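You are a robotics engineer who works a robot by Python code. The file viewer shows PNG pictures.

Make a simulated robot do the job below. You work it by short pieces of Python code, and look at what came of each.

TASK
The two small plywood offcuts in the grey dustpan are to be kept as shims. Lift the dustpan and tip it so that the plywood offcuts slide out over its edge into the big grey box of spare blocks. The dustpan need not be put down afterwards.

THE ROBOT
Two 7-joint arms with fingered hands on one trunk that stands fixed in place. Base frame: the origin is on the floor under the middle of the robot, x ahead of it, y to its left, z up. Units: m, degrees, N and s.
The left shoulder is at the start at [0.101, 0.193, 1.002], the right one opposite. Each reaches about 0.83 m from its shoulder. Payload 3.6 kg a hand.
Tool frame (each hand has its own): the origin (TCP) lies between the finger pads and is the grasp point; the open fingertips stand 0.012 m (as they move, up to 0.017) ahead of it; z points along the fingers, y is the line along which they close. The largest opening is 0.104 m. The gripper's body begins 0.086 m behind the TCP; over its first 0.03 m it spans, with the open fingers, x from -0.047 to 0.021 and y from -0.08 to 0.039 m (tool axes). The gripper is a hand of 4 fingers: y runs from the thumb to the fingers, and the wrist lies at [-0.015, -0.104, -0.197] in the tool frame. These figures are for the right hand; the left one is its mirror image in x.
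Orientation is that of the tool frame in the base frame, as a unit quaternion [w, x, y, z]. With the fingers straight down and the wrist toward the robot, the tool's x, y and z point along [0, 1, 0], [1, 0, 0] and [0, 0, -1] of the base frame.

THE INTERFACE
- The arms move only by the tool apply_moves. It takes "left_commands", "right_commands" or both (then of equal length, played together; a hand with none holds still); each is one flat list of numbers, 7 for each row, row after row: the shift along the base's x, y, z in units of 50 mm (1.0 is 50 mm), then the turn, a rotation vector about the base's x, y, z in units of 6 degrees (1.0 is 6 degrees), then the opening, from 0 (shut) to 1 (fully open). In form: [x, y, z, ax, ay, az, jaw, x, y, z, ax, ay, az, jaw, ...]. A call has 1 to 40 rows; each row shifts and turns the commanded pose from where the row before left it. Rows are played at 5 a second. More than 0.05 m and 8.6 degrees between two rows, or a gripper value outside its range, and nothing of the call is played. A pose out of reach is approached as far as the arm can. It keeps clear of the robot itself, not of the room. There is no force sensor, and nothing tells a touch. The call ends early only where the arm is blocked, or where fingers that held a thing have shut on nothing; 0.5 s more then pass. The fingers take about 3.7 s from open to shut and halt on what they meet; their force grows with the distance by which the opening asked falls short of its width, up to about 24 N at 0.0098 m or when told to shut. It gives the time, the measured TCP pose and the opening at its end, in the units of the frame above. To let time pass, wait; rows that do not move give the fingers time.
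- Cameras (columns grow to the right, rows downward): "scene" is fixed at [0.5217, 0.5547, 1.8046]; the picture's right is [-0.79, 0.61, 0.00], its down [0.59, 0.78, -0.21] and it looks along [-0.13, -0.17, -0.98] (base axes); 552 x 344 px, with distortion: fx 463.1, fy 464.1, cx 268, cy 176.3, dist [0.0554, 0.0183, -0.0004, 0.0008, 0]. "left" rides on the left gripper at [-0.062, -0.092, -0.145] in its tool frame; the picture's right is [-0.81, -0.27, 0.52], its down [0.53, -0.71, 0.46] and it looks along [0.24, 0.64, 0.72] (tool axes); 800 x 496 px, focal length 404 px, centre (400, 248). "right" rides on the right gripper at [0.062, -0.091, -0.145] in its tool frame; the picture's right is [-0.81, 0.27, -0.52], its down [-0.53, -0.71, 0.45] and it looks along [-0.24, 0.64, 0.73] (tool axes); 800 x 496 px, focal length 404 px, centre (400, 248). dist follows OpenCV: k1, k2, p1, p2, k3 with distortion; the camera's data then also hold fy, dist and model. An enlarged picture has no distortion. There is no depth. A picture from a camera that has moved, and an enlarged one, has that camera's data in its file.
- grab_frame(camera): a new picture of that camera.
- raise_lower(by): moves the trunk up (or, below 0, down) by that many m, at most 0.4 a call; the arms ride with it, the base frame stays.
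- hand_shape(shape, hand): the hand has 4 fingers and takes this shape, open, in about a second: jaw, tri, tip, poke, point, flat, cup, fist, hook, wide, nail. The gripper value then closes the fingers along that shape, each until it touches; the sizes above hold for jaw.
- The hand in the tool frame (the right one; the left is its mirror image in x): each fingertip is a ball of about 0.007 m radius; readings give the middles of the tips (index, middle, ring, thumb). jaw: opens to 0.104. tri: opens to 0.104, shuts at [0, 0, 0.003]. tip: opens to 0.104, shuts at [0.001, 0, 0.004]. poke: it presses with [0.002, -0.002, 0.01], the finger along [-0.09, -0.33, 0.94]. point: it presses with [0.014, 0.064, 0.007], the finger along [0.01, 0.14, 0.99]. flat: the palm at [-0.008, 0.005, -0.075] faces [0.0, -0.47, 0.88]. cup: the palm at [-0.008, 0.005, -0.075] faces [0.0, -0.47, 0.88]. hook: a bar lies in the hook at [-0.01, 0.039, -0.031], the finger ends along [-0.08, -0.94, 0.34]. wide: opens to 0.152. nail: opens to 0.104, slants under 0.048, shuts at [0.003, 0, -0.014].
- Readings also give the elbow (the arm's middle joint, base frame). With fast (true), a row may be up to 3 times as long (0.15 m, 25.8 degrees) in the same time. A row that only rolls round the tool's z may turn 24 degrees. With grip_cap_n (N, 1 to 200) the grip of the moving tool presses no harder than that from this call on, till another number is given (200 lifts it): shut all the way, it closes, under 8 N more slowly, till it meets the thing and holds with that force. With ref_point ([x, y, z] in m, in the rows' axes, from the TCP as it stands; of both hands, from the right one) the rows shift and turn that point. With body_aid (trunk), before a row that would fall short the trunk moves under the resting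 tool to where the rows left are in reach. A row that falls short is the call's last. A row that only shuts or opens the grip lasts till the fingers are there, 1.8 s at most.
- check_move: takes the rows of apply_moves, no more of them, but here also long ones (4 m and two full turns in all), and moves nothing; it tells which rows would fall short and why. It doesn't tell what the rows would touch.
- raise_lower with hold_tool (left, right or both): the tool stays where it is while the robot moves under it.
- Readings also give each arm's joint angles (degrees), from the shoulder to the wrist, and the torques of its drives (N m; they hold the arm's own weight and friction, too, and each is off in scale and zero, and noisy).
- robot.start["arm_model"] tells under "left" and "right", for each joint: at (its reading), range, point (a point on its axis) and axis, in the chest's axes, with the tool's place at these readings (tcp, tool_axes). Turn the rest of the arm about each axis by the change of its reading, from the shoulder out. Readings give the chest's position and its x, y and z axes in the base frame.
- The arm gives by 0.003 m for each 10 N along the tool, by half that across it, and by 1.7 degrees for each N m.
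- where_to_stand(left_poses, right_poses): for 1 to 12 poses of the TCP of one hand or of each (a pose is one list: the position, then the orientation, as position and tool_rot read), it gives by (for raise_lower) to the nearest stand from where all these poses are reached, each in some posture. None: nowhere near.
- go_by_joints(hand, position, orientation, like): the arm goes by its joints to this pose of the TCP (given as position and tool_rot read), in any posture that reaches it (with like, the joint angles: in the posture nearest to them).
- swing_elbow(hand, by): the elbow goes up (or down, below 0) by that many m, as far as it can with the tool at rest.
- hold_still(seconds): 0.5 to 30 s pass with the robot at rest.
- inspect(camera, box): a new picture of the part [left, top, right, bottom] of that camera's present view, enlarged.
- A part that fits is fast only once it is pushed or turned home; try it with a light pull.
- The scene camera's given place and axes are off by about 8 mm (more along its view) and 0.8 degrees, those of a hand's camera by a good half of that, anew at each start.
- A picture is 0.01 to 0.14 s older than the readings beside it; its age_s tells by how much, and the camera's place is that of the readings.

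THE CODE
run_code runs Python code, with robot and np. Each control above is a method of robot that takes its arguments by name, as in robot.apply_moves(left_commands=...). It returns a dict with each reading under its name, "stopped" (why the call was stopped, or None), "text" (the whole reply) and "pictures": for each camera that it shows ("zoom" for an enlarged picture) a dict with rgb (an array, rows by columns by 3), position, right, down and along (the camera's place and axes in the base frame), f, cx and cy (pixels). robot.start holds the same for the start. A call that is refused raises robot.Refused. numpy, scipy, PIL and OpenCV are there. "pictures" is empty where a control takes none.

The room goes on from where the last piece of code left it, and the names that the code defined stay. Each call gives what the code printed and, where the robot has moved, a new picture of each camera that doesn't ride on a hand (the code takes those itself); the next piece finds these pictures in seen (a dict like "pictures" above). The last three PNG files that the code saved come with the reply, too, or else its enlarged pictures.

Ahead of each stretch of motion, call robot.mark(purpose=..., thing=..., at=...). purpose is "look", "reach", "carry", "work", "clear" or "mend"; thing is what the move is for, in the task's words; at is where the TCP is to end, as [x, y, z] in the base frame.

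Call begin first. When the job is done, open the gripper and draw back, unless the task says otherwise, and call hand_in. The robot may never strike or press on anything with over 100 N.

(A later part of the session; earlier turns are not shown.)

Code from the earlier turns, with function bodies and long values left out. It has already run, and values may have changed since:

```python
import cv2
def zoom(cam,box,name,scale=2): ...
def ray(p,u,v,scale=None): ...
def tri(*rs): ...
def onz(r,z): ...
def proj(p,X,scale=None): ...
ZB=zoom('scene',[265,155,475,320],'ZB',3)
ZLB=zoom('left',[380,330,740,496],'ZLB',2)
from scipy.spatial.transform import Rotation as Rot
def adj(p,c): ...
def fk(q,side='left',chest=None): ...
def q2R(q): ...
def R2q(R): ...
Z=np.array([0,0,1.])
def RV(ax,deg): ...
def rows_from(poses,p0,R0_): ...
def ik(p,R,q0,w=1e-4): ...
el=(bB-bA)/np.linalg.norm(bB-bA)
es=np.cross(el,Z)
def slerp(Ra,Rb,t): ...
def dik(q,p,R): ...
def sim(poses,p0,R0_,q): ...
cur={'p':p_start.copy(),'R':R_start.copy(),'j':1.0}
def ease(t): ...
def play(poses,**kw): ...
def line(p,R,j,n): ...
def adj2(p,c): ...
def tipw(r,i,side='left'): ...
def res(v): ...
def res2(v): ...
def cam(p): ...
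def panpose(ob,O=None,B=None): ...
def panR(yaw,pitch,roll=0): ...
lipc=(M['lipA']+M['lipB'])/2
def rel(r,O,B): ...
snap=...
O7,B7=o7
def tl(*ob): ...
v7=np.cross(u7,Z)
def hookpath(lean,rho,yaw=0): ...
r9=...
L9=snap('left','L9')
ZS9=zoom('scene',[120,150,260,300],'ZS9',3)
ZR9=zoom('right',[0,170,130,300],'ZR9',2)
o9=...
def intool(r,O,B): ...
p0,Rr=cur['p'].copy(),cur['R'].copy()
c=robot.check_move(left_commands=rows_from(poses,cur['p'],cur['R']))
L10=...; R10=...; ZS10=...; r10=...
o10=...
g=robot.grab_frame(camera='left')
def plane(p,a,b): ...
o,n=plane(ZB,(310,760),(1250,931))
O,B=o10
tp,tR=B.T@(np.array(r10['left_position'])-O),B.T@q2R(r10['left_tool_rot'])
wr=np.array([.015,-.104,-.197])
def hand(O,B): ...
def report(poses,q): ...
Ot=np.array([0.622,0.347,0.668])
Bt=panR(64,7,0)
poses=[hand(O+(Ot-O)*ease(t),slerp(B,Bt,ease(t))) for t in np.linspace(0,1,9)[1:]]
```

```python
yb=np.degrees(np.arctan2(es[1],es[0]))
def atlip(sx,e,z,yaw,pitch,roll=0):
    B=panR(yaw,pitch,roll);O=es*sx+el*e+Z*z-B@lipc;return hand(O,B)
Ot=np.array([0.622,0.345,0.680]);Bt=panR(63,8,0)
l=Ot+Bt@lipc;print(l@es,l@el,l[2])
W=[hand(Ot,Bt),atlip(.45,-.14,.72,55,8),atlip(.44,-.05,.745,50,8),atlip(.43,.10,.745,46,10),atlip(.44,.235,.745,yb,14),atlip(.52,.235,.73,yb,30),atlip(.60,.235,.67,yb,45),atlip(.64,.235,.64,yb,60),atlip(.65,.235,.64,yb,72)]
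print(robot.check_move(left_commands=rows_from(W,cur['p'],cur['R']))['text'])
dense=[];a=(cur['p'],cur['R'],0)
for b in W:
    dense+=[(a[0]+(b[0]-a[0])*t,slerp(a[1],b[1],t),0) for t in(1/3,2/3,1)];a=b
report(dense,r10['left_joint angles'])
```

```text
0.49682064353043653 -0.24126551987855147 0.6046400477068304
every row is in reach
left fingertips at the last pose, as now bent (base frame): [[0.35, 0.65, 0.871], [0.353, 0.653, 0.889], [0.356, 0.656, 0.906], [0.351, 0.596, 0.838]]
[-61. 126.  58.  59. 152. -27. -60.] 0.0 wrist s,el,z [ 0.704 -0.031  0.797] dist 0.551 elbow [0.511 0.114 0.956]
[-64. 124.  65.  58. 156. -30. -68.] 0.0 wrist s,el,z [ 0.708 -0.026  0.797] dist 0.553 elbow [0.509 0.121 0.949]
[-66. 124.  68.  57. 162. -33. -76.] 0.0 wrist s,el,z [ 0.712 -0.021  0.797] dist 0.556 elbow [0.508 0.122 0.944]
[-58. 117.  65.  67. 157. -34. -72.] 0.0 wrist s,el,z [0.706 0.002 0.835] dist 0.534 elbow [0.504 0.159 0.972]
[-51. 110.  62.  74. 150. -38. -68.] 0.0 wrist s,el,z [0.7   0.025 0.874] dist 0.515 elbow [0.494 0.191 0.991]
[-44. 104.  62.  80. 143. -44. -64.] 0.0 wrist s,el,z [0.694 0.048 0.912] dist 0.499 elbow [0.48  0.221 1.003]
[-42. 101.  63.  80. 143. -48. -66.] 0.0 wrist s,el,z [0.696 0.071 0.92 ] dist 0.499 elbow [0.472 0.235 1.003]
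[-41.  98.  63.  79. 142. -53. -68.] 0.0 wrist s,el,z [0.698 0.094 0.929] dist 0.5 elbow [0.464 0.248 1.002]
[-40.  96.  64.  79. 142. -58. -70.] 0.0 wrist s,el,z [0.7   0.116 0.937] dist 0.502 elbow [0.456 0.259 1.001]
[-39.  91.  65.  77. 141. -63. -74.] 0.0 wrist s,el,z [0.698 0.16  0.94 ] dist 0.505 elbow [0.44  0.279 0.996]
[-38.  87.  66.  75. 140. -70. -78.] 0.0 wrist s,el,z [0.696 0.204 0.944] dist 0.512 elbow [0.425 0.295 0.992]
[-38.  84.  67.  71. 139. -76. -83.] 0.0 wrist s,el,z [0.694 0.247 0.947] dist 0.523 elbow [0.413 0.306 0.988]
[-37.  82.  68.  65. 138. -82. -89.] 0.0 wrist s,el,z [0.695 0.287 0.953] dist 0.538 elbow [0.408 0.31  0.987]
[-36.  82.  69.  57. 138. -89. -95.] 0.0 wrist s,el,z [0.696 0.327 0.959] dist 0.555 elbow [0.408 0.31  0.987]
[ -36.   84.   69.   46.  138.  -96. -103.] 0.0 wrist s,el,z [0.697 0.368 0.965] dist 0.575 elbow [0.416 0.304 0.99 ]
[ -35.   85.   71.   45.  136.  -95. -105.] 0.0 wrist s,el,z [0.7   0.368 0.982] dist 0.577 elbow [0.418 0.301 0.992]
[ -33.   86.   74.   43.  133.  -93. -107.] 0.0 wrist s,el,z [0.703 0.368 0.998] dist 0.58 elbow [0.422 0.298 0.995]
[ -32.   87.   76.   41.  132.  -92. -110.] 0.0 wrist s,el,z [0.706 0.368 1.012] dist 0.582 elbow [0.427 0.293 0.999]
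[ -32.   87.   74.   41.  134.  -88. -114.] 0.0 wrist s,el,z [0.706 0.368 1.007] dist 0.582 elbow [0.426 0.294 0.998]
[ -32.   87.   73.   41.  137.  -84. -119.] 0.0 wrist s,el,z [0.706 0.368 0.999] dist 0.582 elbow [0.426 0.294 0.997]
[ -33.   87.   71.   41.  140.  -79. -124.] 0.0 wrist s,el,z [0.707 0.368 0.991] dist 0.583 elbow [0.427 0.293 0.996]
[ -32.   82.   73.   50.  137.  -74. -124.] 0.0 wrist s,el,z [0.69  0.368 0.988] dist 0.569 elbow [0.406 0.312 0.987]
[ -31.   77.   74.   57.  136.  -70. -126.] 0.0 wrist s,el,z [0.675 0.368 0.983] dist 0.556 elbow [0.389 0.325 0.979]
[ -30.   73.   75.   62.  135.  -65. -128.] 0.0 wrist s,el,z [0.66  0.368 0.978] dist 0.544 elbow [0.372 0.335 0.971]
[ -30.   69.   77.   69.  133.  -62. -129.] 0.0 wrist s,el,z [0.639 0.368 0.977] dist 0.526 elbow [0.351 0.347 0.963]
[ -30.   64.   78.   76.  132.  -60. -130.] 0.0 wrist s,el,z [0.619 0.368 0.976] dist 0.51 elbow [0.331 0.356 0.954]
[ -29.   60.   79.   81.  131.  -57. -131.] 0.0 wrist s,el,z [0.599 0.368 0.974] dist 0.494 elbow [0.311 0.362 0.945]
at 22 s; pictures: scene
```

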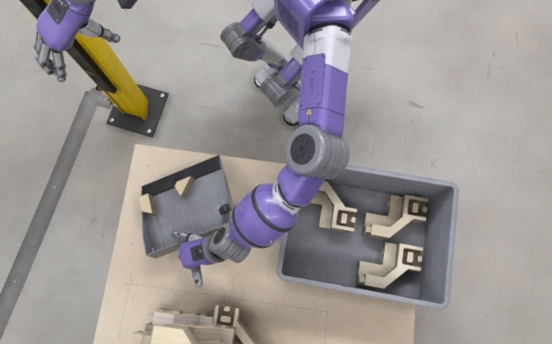

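```python
O,B=o10
poses=[hand(O+(Ot-O)*ease(t)**1.3,slerp(B,Bt,ease(t))) for t in np.linspace(0,1,9)[1:]]
c=robot.check_move(left_commands=rows_from(poses,cur['p'],cur['R']));print(c['text'])
if 'every row is in reach' in c['text']:
    robot.mark(purpose='carry',thing='dustpan',at=[float(x) for x in W[4][0]])
    r11=play(poses)
    L11=snap('left','L11')
    ZS11=zoom('scene',[100,135,260,305],'ZS11',3)
    R11=snap('right','R11')
```

```text
every row is in reach
left fingertips at the last pose, as now bent (base frame): [[0.628, 0.366, 0.662], [0.636, 0.382, 0.666], [0.644, 0.397, 0.669], [0.644, 0.307, 0.679]]
stopped None
clock 24.2
left_position [0.6348, 0.3665, 0.6239]
left_tool_rot [0.1, 0.87, 0.483, -0.003]
left_grip_width 0.0029
left_fingertips [[-0.0075, -0.0044, -0.0422], [0.0106, -0.005, -0.049], [0.0281, -0.0057, -0.0547], [-0.0496, 0.0484, -0.0415]]
left_joint angles [-67.5, 123.7, 70.9, 57.2, 159.2, -32.6, -74.3]
left_joint torques [14.16, -2.7, 7.62, -0.04, 0.71, -0.24, 0.36]
left_elbow [0.2854, 0.4369, 0.9423]
chest position [0.0858, 0.0, 1.0146]
right_elbow [0.3904, -0.2292, 1.1175]
err [ 0.0009 -0.0008  0.0002] [0.149  0.1935 0.318 ]
ZS11 (347, 552, 3) 949.1 455.1 84.4
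at 24 s; pictures: scene, L11.png, ZS11.png, R11.png
```

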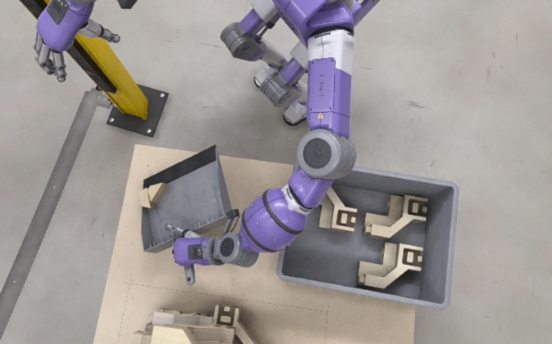

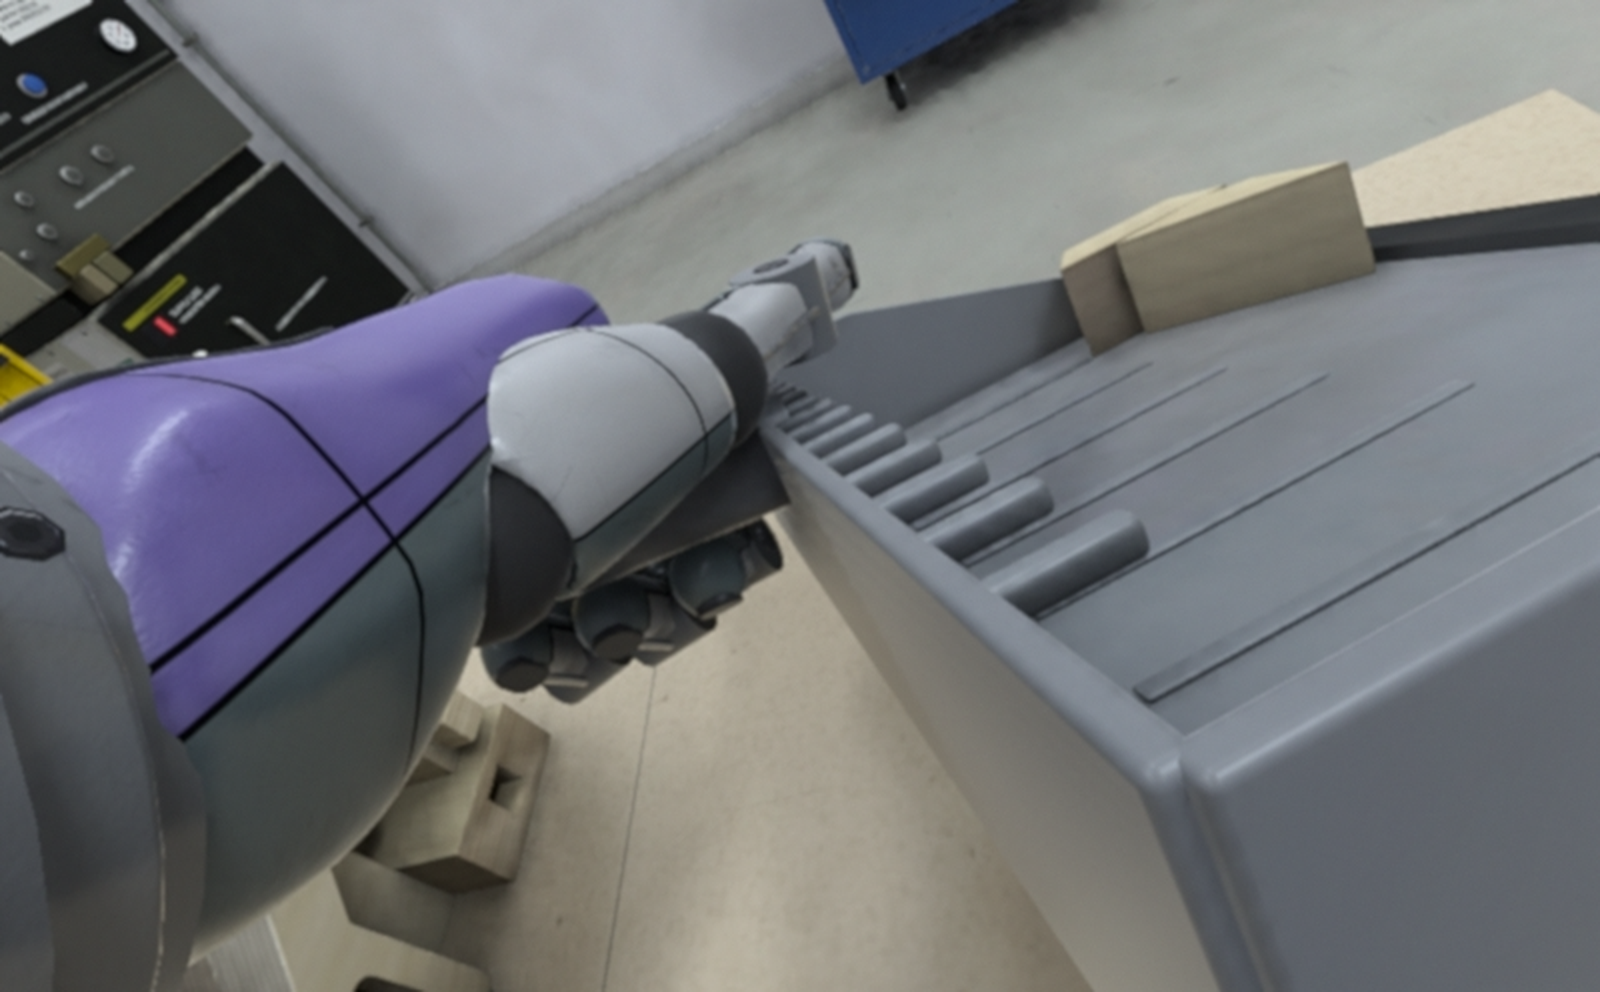

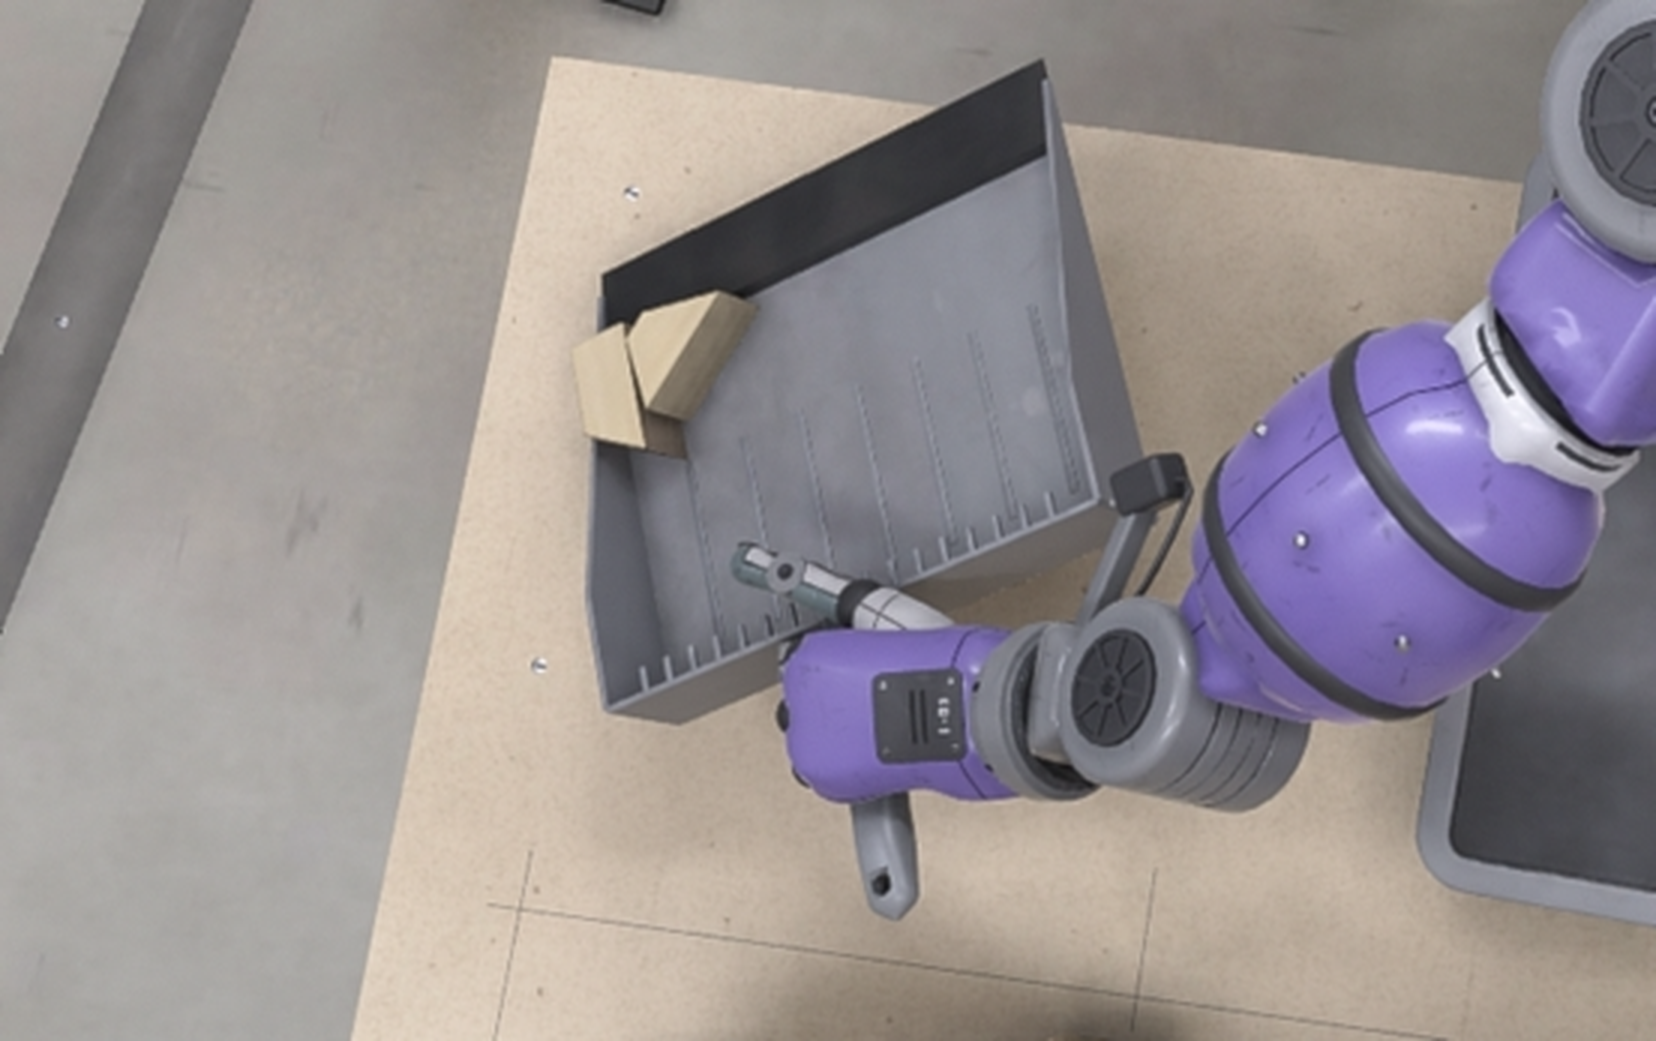

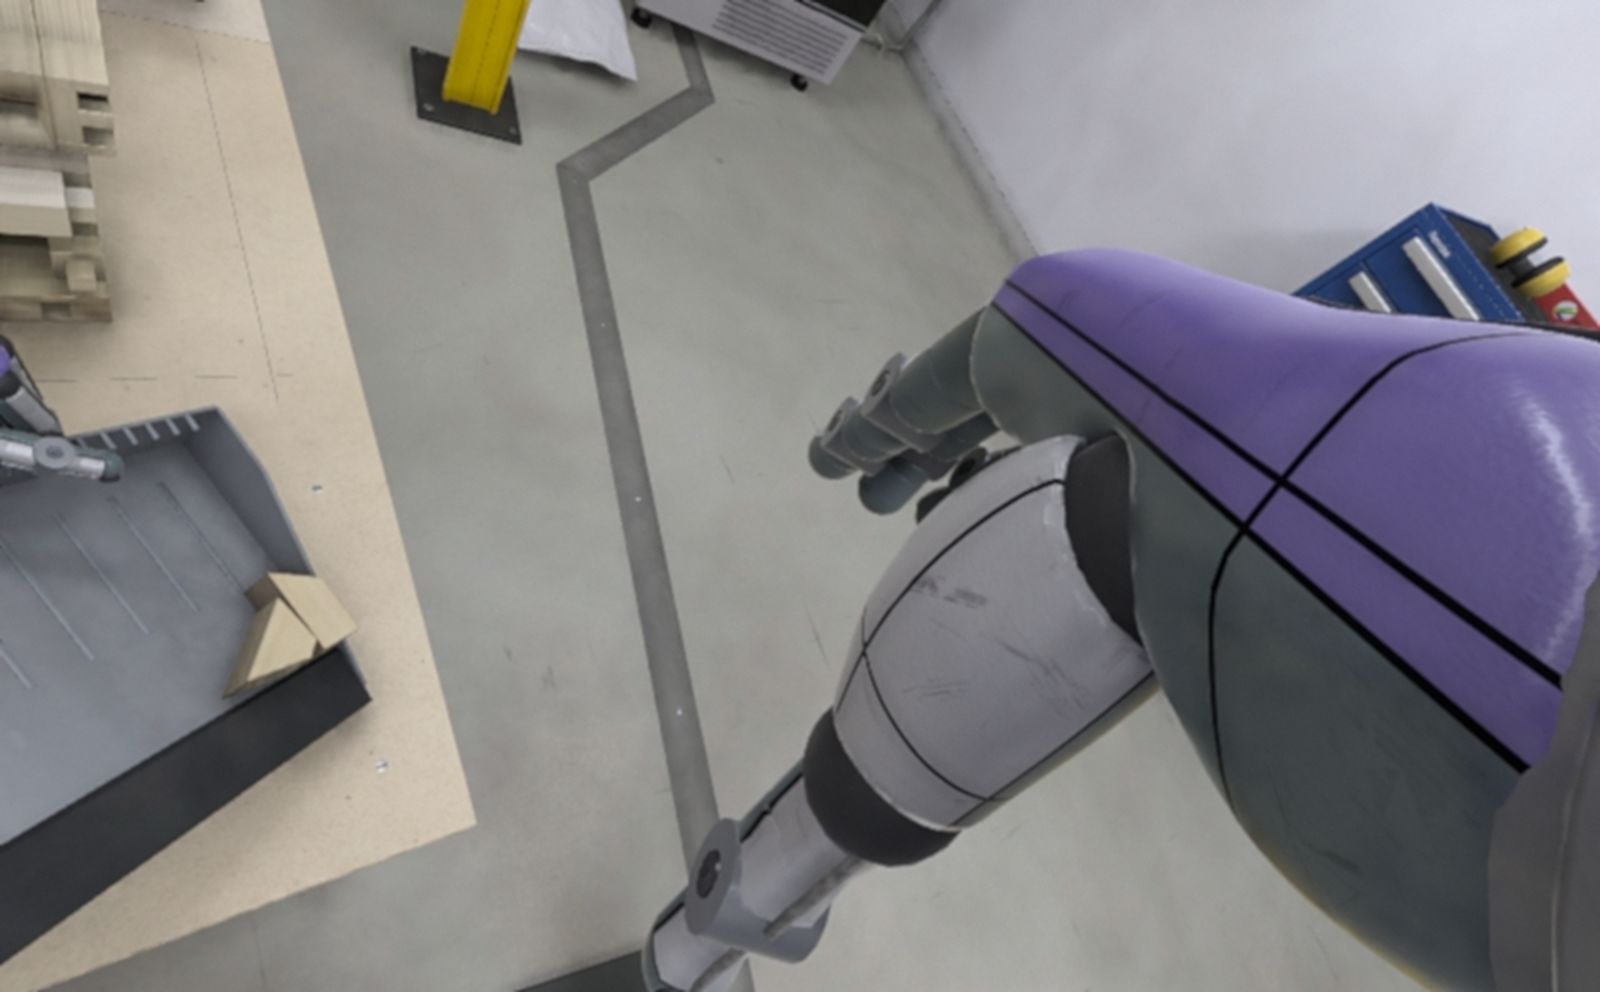

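```python
o11=panpose([(L11,{'backB':(1185,785),'rib4b':(1326,374)}),
 (R11,{'backA':(217,406),'lipA':(371,699)}),(ZS11,{'backA':(606,711),'hole':(881,882),'lipA':(601,274),'lipB':(1044,59),'backB':(1097,502)})],*o10)
intool(r11,*o11)
O,B=o11
print([B.T@(tipw(r11,i)-O) for i in range(4)])
print('wrist in pan',B.T@(np.array(r11['left_position'])+q2R(r11['left_tool_rot'])@wr-O),'cam',B.T@(L11['position']-O))
for r,(O,B) in((r9,o9),(r10,o10),(r11,o11)):
    Rr=q2R(r['left_tool_rot'])@np.diag([1,-1,-1]);print(Rot.from_matrix(Rr.T@B).as_euler('ZYX',degrees=True),Rot.from_matrix(Rr).as_euler('ZYX',degrees=True))
ZL11=zoom('left',[220,140,440,370],'ZL11',2)
ZR11=zoom('right',[80,260,220,390],'ZR11',2)
```

```text
rms 0.36 O [0.6252 0.3466 0.6799] yaw,pitch,roll [ 67.8614 -10.7771  23.8062] lips [0.637  0.1322 0.5506] [0.4259 0.1984 0.6463]
handle axis in tool [array([-0.0263,  0.008 , -0.0471]), array([-0.0078,  0.0065, -0.0546]), array([ 0.0386,  0.0026, -0.0733]), array([ 0.085 , -0.0014, -0.092 ])]
[array([ 0.0178,  0.0023, -0.021 ]), array([ 0.037 ,  0.0013, -0.0193]), array([ 0.0553, -0.    , -0.0185]), array([-0.0287, -0.0291,  0.0166])]
wrist in pan [0.0994 0.1568 0.0411] cam [0.01   0.142  0.0211]
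[ 4.6097 -0.3632 -1.535 ] [66.5996 -2.9123  1.9279]
[  3.3148 -14.6502   9.8287] [66.944   2.1067  2.2174]
[  7.4949 -18.0808  32.9629] [57.5691  5.8428 -9.9019]
ZL11 (496, 800, 3) 870.8 551.0 232.9
ZR11 (496, 800, 3) 1540.6 1353.8 -45.8
at 24 s; pictures: ZL11.png, ZR11.png
```

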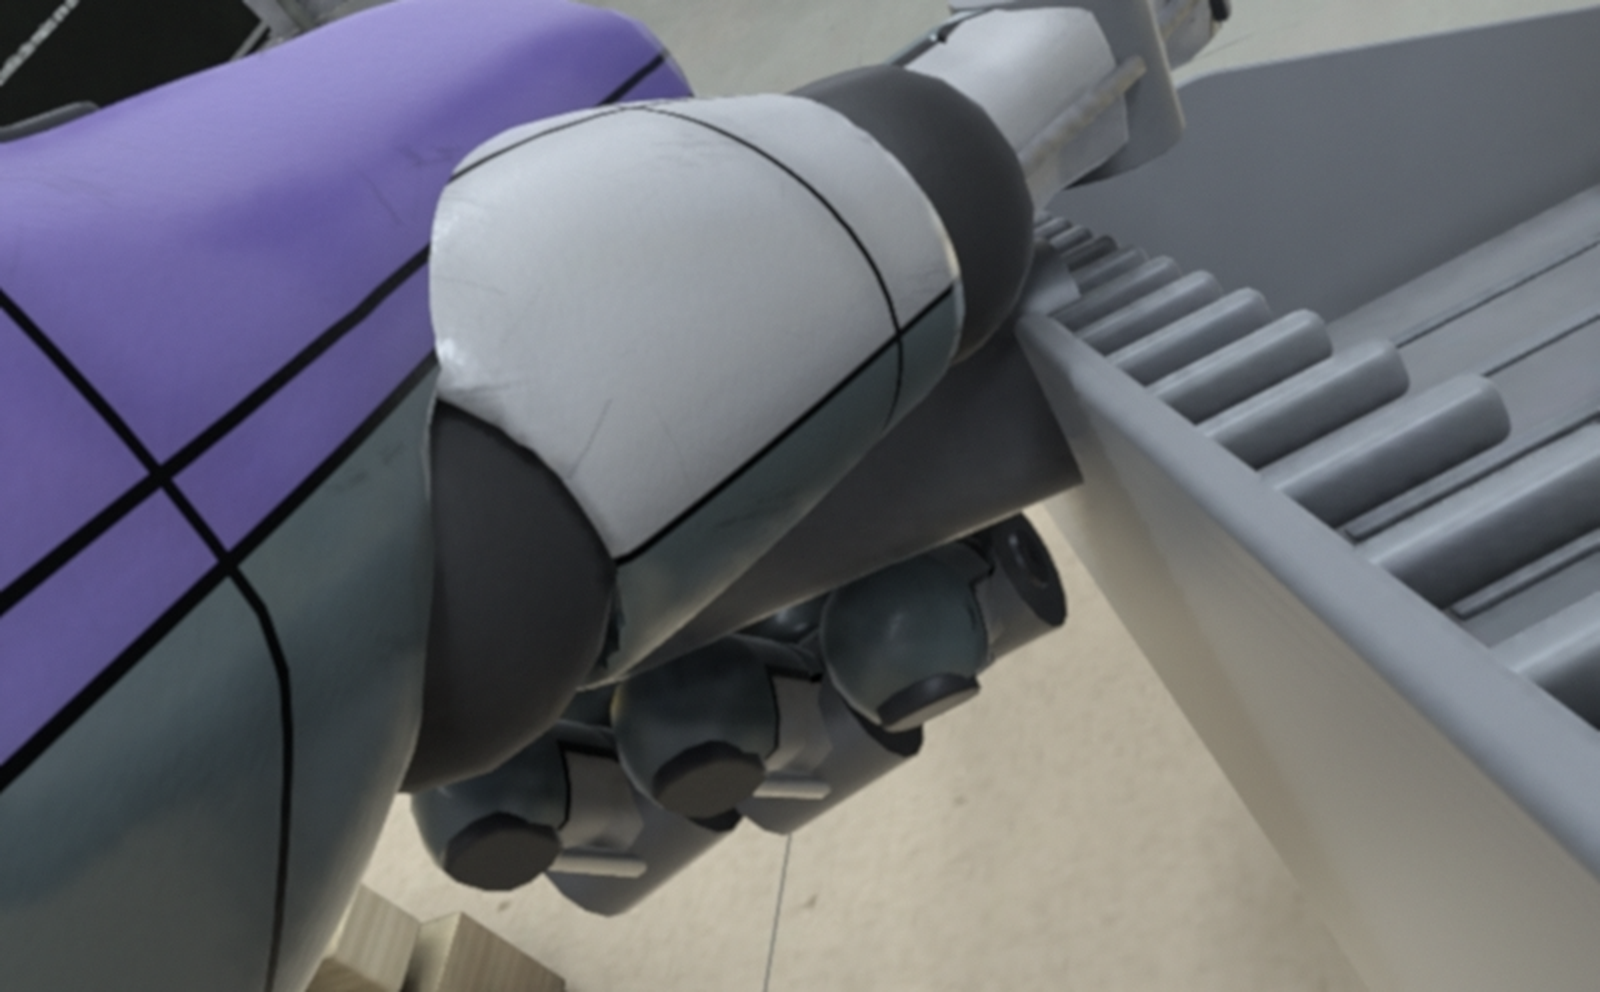

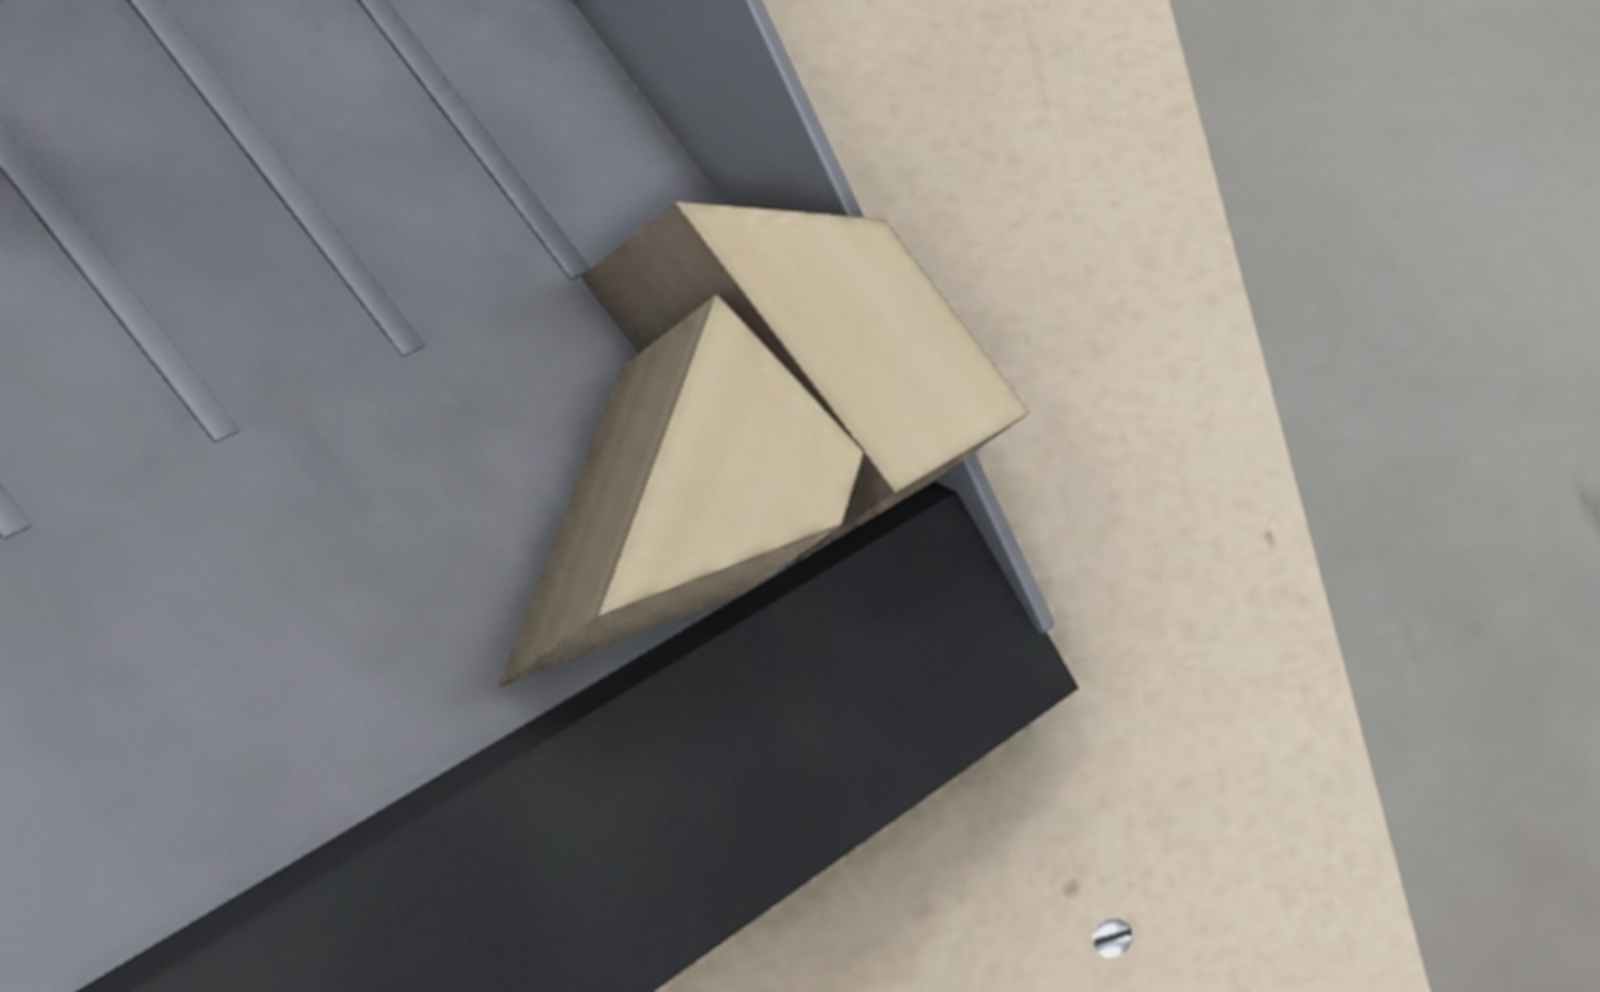

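```python
r12=robot.hold_still(seconds=1.5)
for k in('clock','left_position','left_tool_rot','left_grip_width','left_fingertips','left_joint torques'):print(k,r12.get(k))
L12=snap('left','L12')
ZS12=zoom('scene',[100,135,260,305],'ZS12',3)
def track(pa,pb,pts,w=25):
    ga=cv2.cvtColor(pa['rgb'],cv2.COLOR_RGB2GRAY);gb=cv2.cvtColor(pb['rgb'],cv2.COLOR_RGB2GRAY);sc=pa['scale']
    a=np.array([[(np.array(q)+.5)/sc-.5] for q in pts.values()],np.float32)
    b,st,_=cv2.calcOpticalFlowPyrLK(ga,gb,a,None,winSize=(w,w),maxLevel=3)
    return {k:tuple((x[0]+.5)*sc-.5) for k,x in zip(pts,b)}
print(track(L11,L12,{'backB':(1185,785),'rib4b':(1326,374),'tooth':(1145,530),'rib7a':(1140,695)}))
print(track(ZS11,ZS12,{'backA':(606,711),'hole':(881,882),'lipA':(601,274),'lipB':(1044,59),'backB':(1097,502)},11))
```

```text
clock 25.7
left_position [0.6349, 0.3666, 0.6238]
left_tool_rot [0.101, 0.87, 0.483, -0.003]
left_grip_width 0.0024
left_fingertips [[-0.0076, -0.0052, -0.0431], [0.0095, -0.0076, -0.0499], [0.026, -0.007, -0.0572], [-0.0496, 0.0484, -0.0415]]
left_joint torques [14.42, -2.97, 7.56, -0.07, 0.7, -0.29, 0.33]
ZS12 (347, 552, 3) 949.1 455.1 84.4
{'backB': (np.float32(1153.5553), np.float32(688.5392)), 'rib4b': (np.float32(1326.3809), np.float32(383.35504)), 'tooth': (np.float32(500.806), np.float32(954.15845)), 'rib7a': (np.float32(1206.6228), np.float32(713.3185))}
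{'backA': (np.float32(617.4329), np.float32(713.7943)), 'hole': (np.float32(881.6753), np.float32(882.53455)), 'lipA': (np.float32(615.5461), np.float32(277.48608)), 'lipB': (np.float32(1043.0098), np.float32(54.219597)), 'backB': (np.float32(1091.8704), np.float32(498.4607))}
at 26 s; pictures: scene, L12.png, ZS12.png
```

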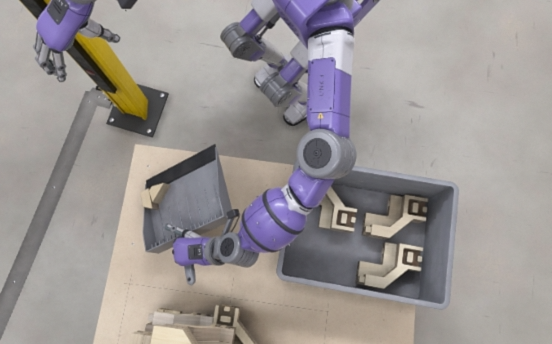

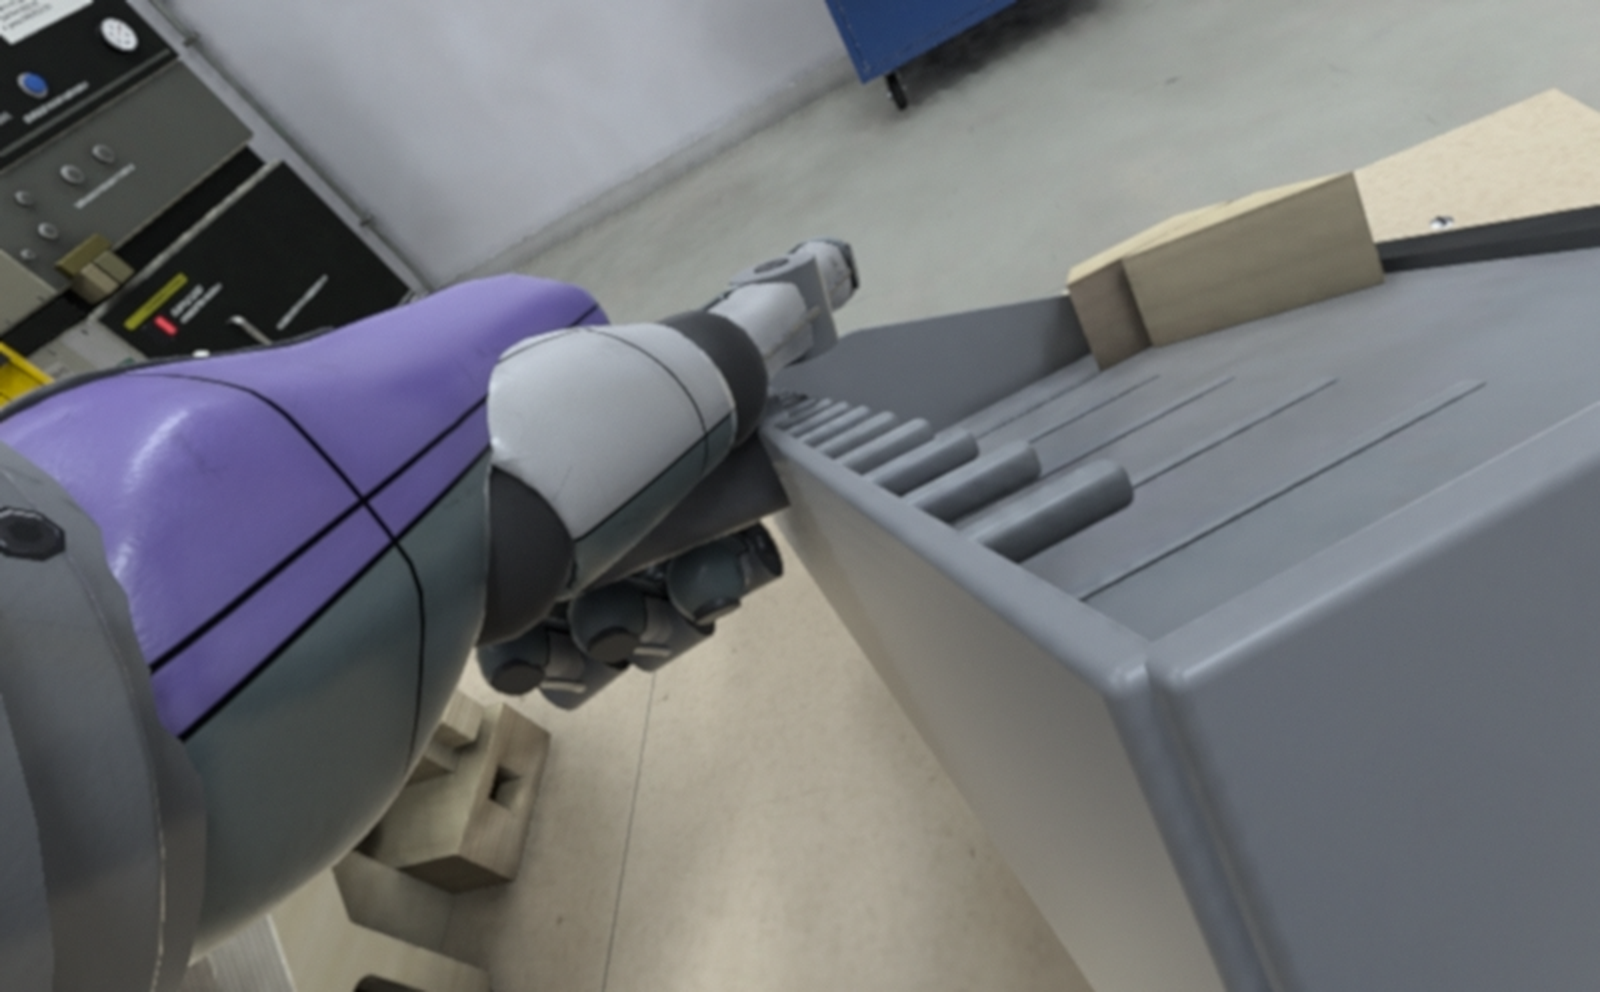

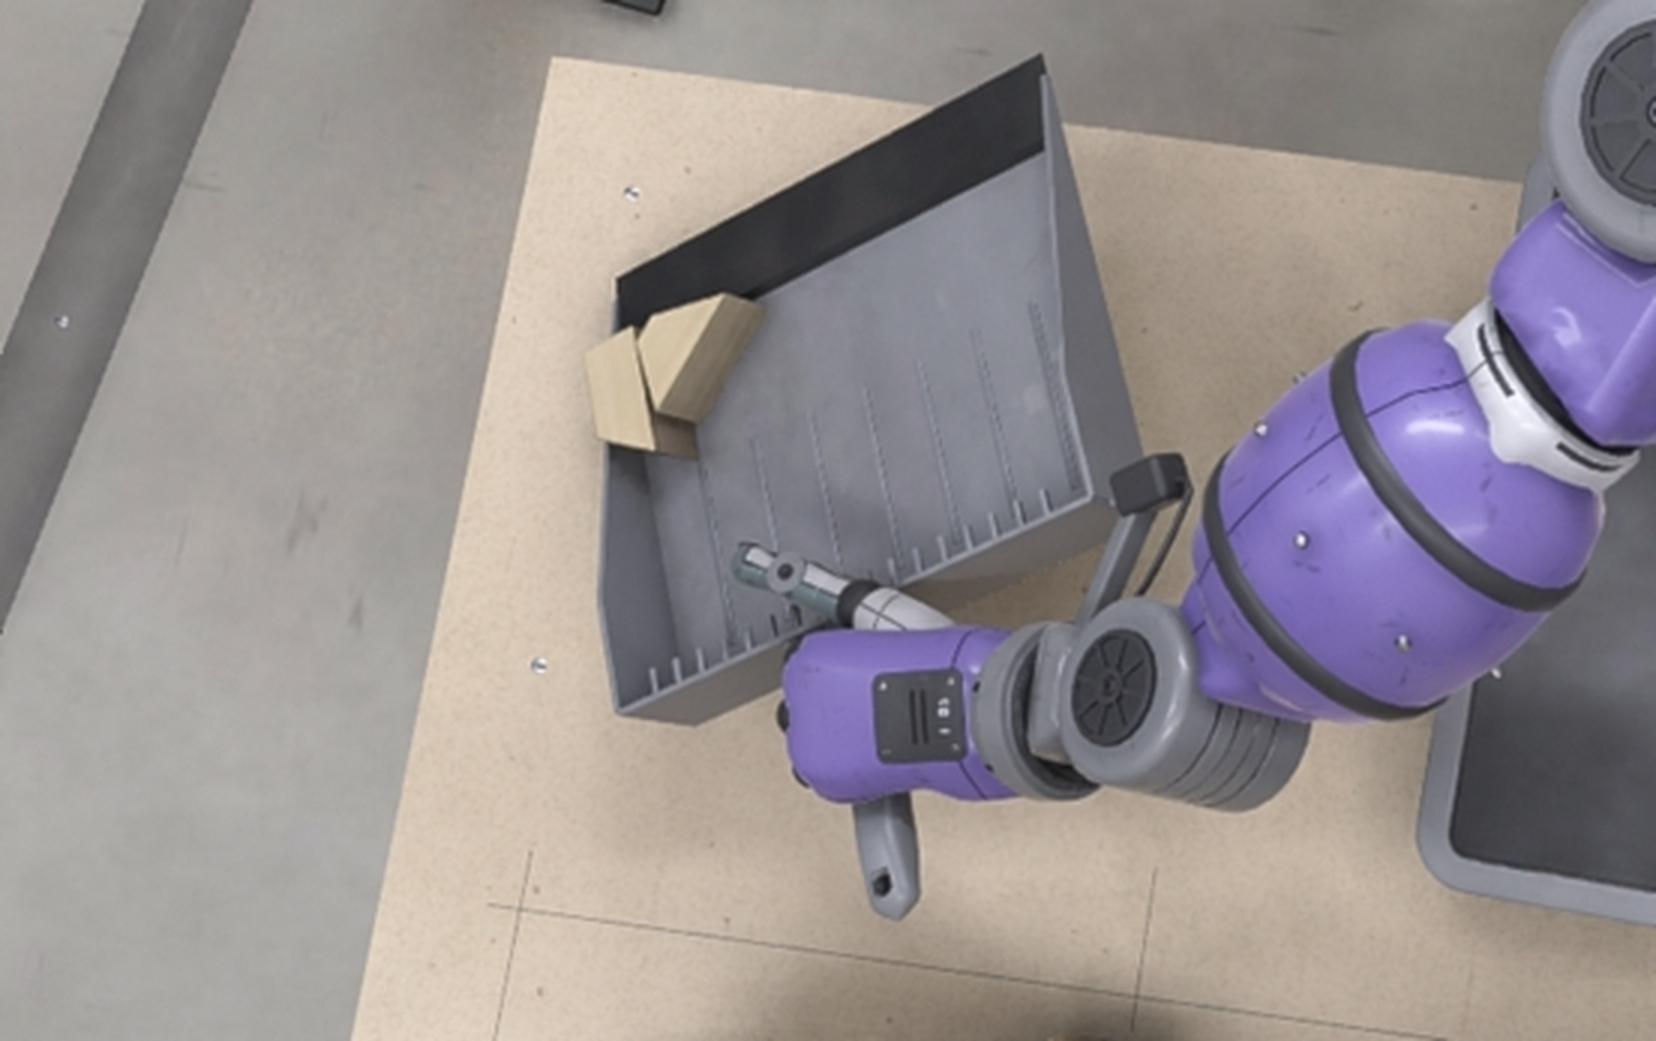

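```python
sp={'backA':(617,714),'hole':(881,882),'lipA':(615,277),'lipB':(1043,54),'backB':(1092,498)}
o12=panpose([(L12,{'backB':(1151,686),'rib4b':(1335,379)}),(ZS12,sp)],*o11)
r13=robot.hold_still(seconds=1.5)
for k in('clock','left_position','left_tool_rot','left_grip_width','left_fingertips','left_joint torques'):print(k,r13.get(k))
L13=snap('left','L13')
ZS13=zoom('scene',[100,135,260,305],'ZS13',3)
a=track(L12,L13,{'backB':(1151,686),'rib4b':(1335,379)});b=track(ZS12,ZS13,sp,11);print(a,b)
o13=panpose([(L13,a),(ZS13,b)],*o12)
```

```text
rms 0.22 O [0.6243 0.3475 0.681 ] yaw,pitch,roll [ 67.7875 -11.2578  26.0959] lips [0.6331 0.1361 0.5466] [0.4249 0.1987 0.6507]
clock 27.2
left_position [0.6349, 0.3666, 0.6238]
left_tool_rot [0.101, 0.87, 0.483, -0.003]
left_grip_width 0.0024
left_fingertips [[-0.0076, -0.0052, -0.0431], [0.0102, -0.0073, -0.0512], [0.026, -0.007, -0.0572], [-0.0496, 0.0484, -0.0415]]
left_joint torques [14.33, -3.06, 7.49, -0.14, 0.75, -0.27, 0.34]
ZS13 (347, 552, 3) 949.1 455.1 84.4
{'backB': (np.float32(1148.2479), np.float32(660.82764)), 'rib4b': (np.float32(1337.7343), np.float32(377.90192))} {'backA': (np.float32(618.9822), np.float32(714.8444)), 'hole': (np.float32(881.42804), np.float32(882.03265)), 'lipA': (np.float32(617.1603), np.float32(277.8923)), 'lipB': (np.float32(1041.5641), np.float32(53.28239)), 'backB': (np.float32(1090.6873), np.float32(497.20374))}
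rms 0.21 O [0.624  0.3475 0.6813] yaw,pitch,roll [ 67.8599 -11.2007  26.5662] lips [0.6324 0.1365 0.5463] [0.4248 0.1983 0.6522]
at 27 s; pictures: scene, L13.png, ZS13.png
```

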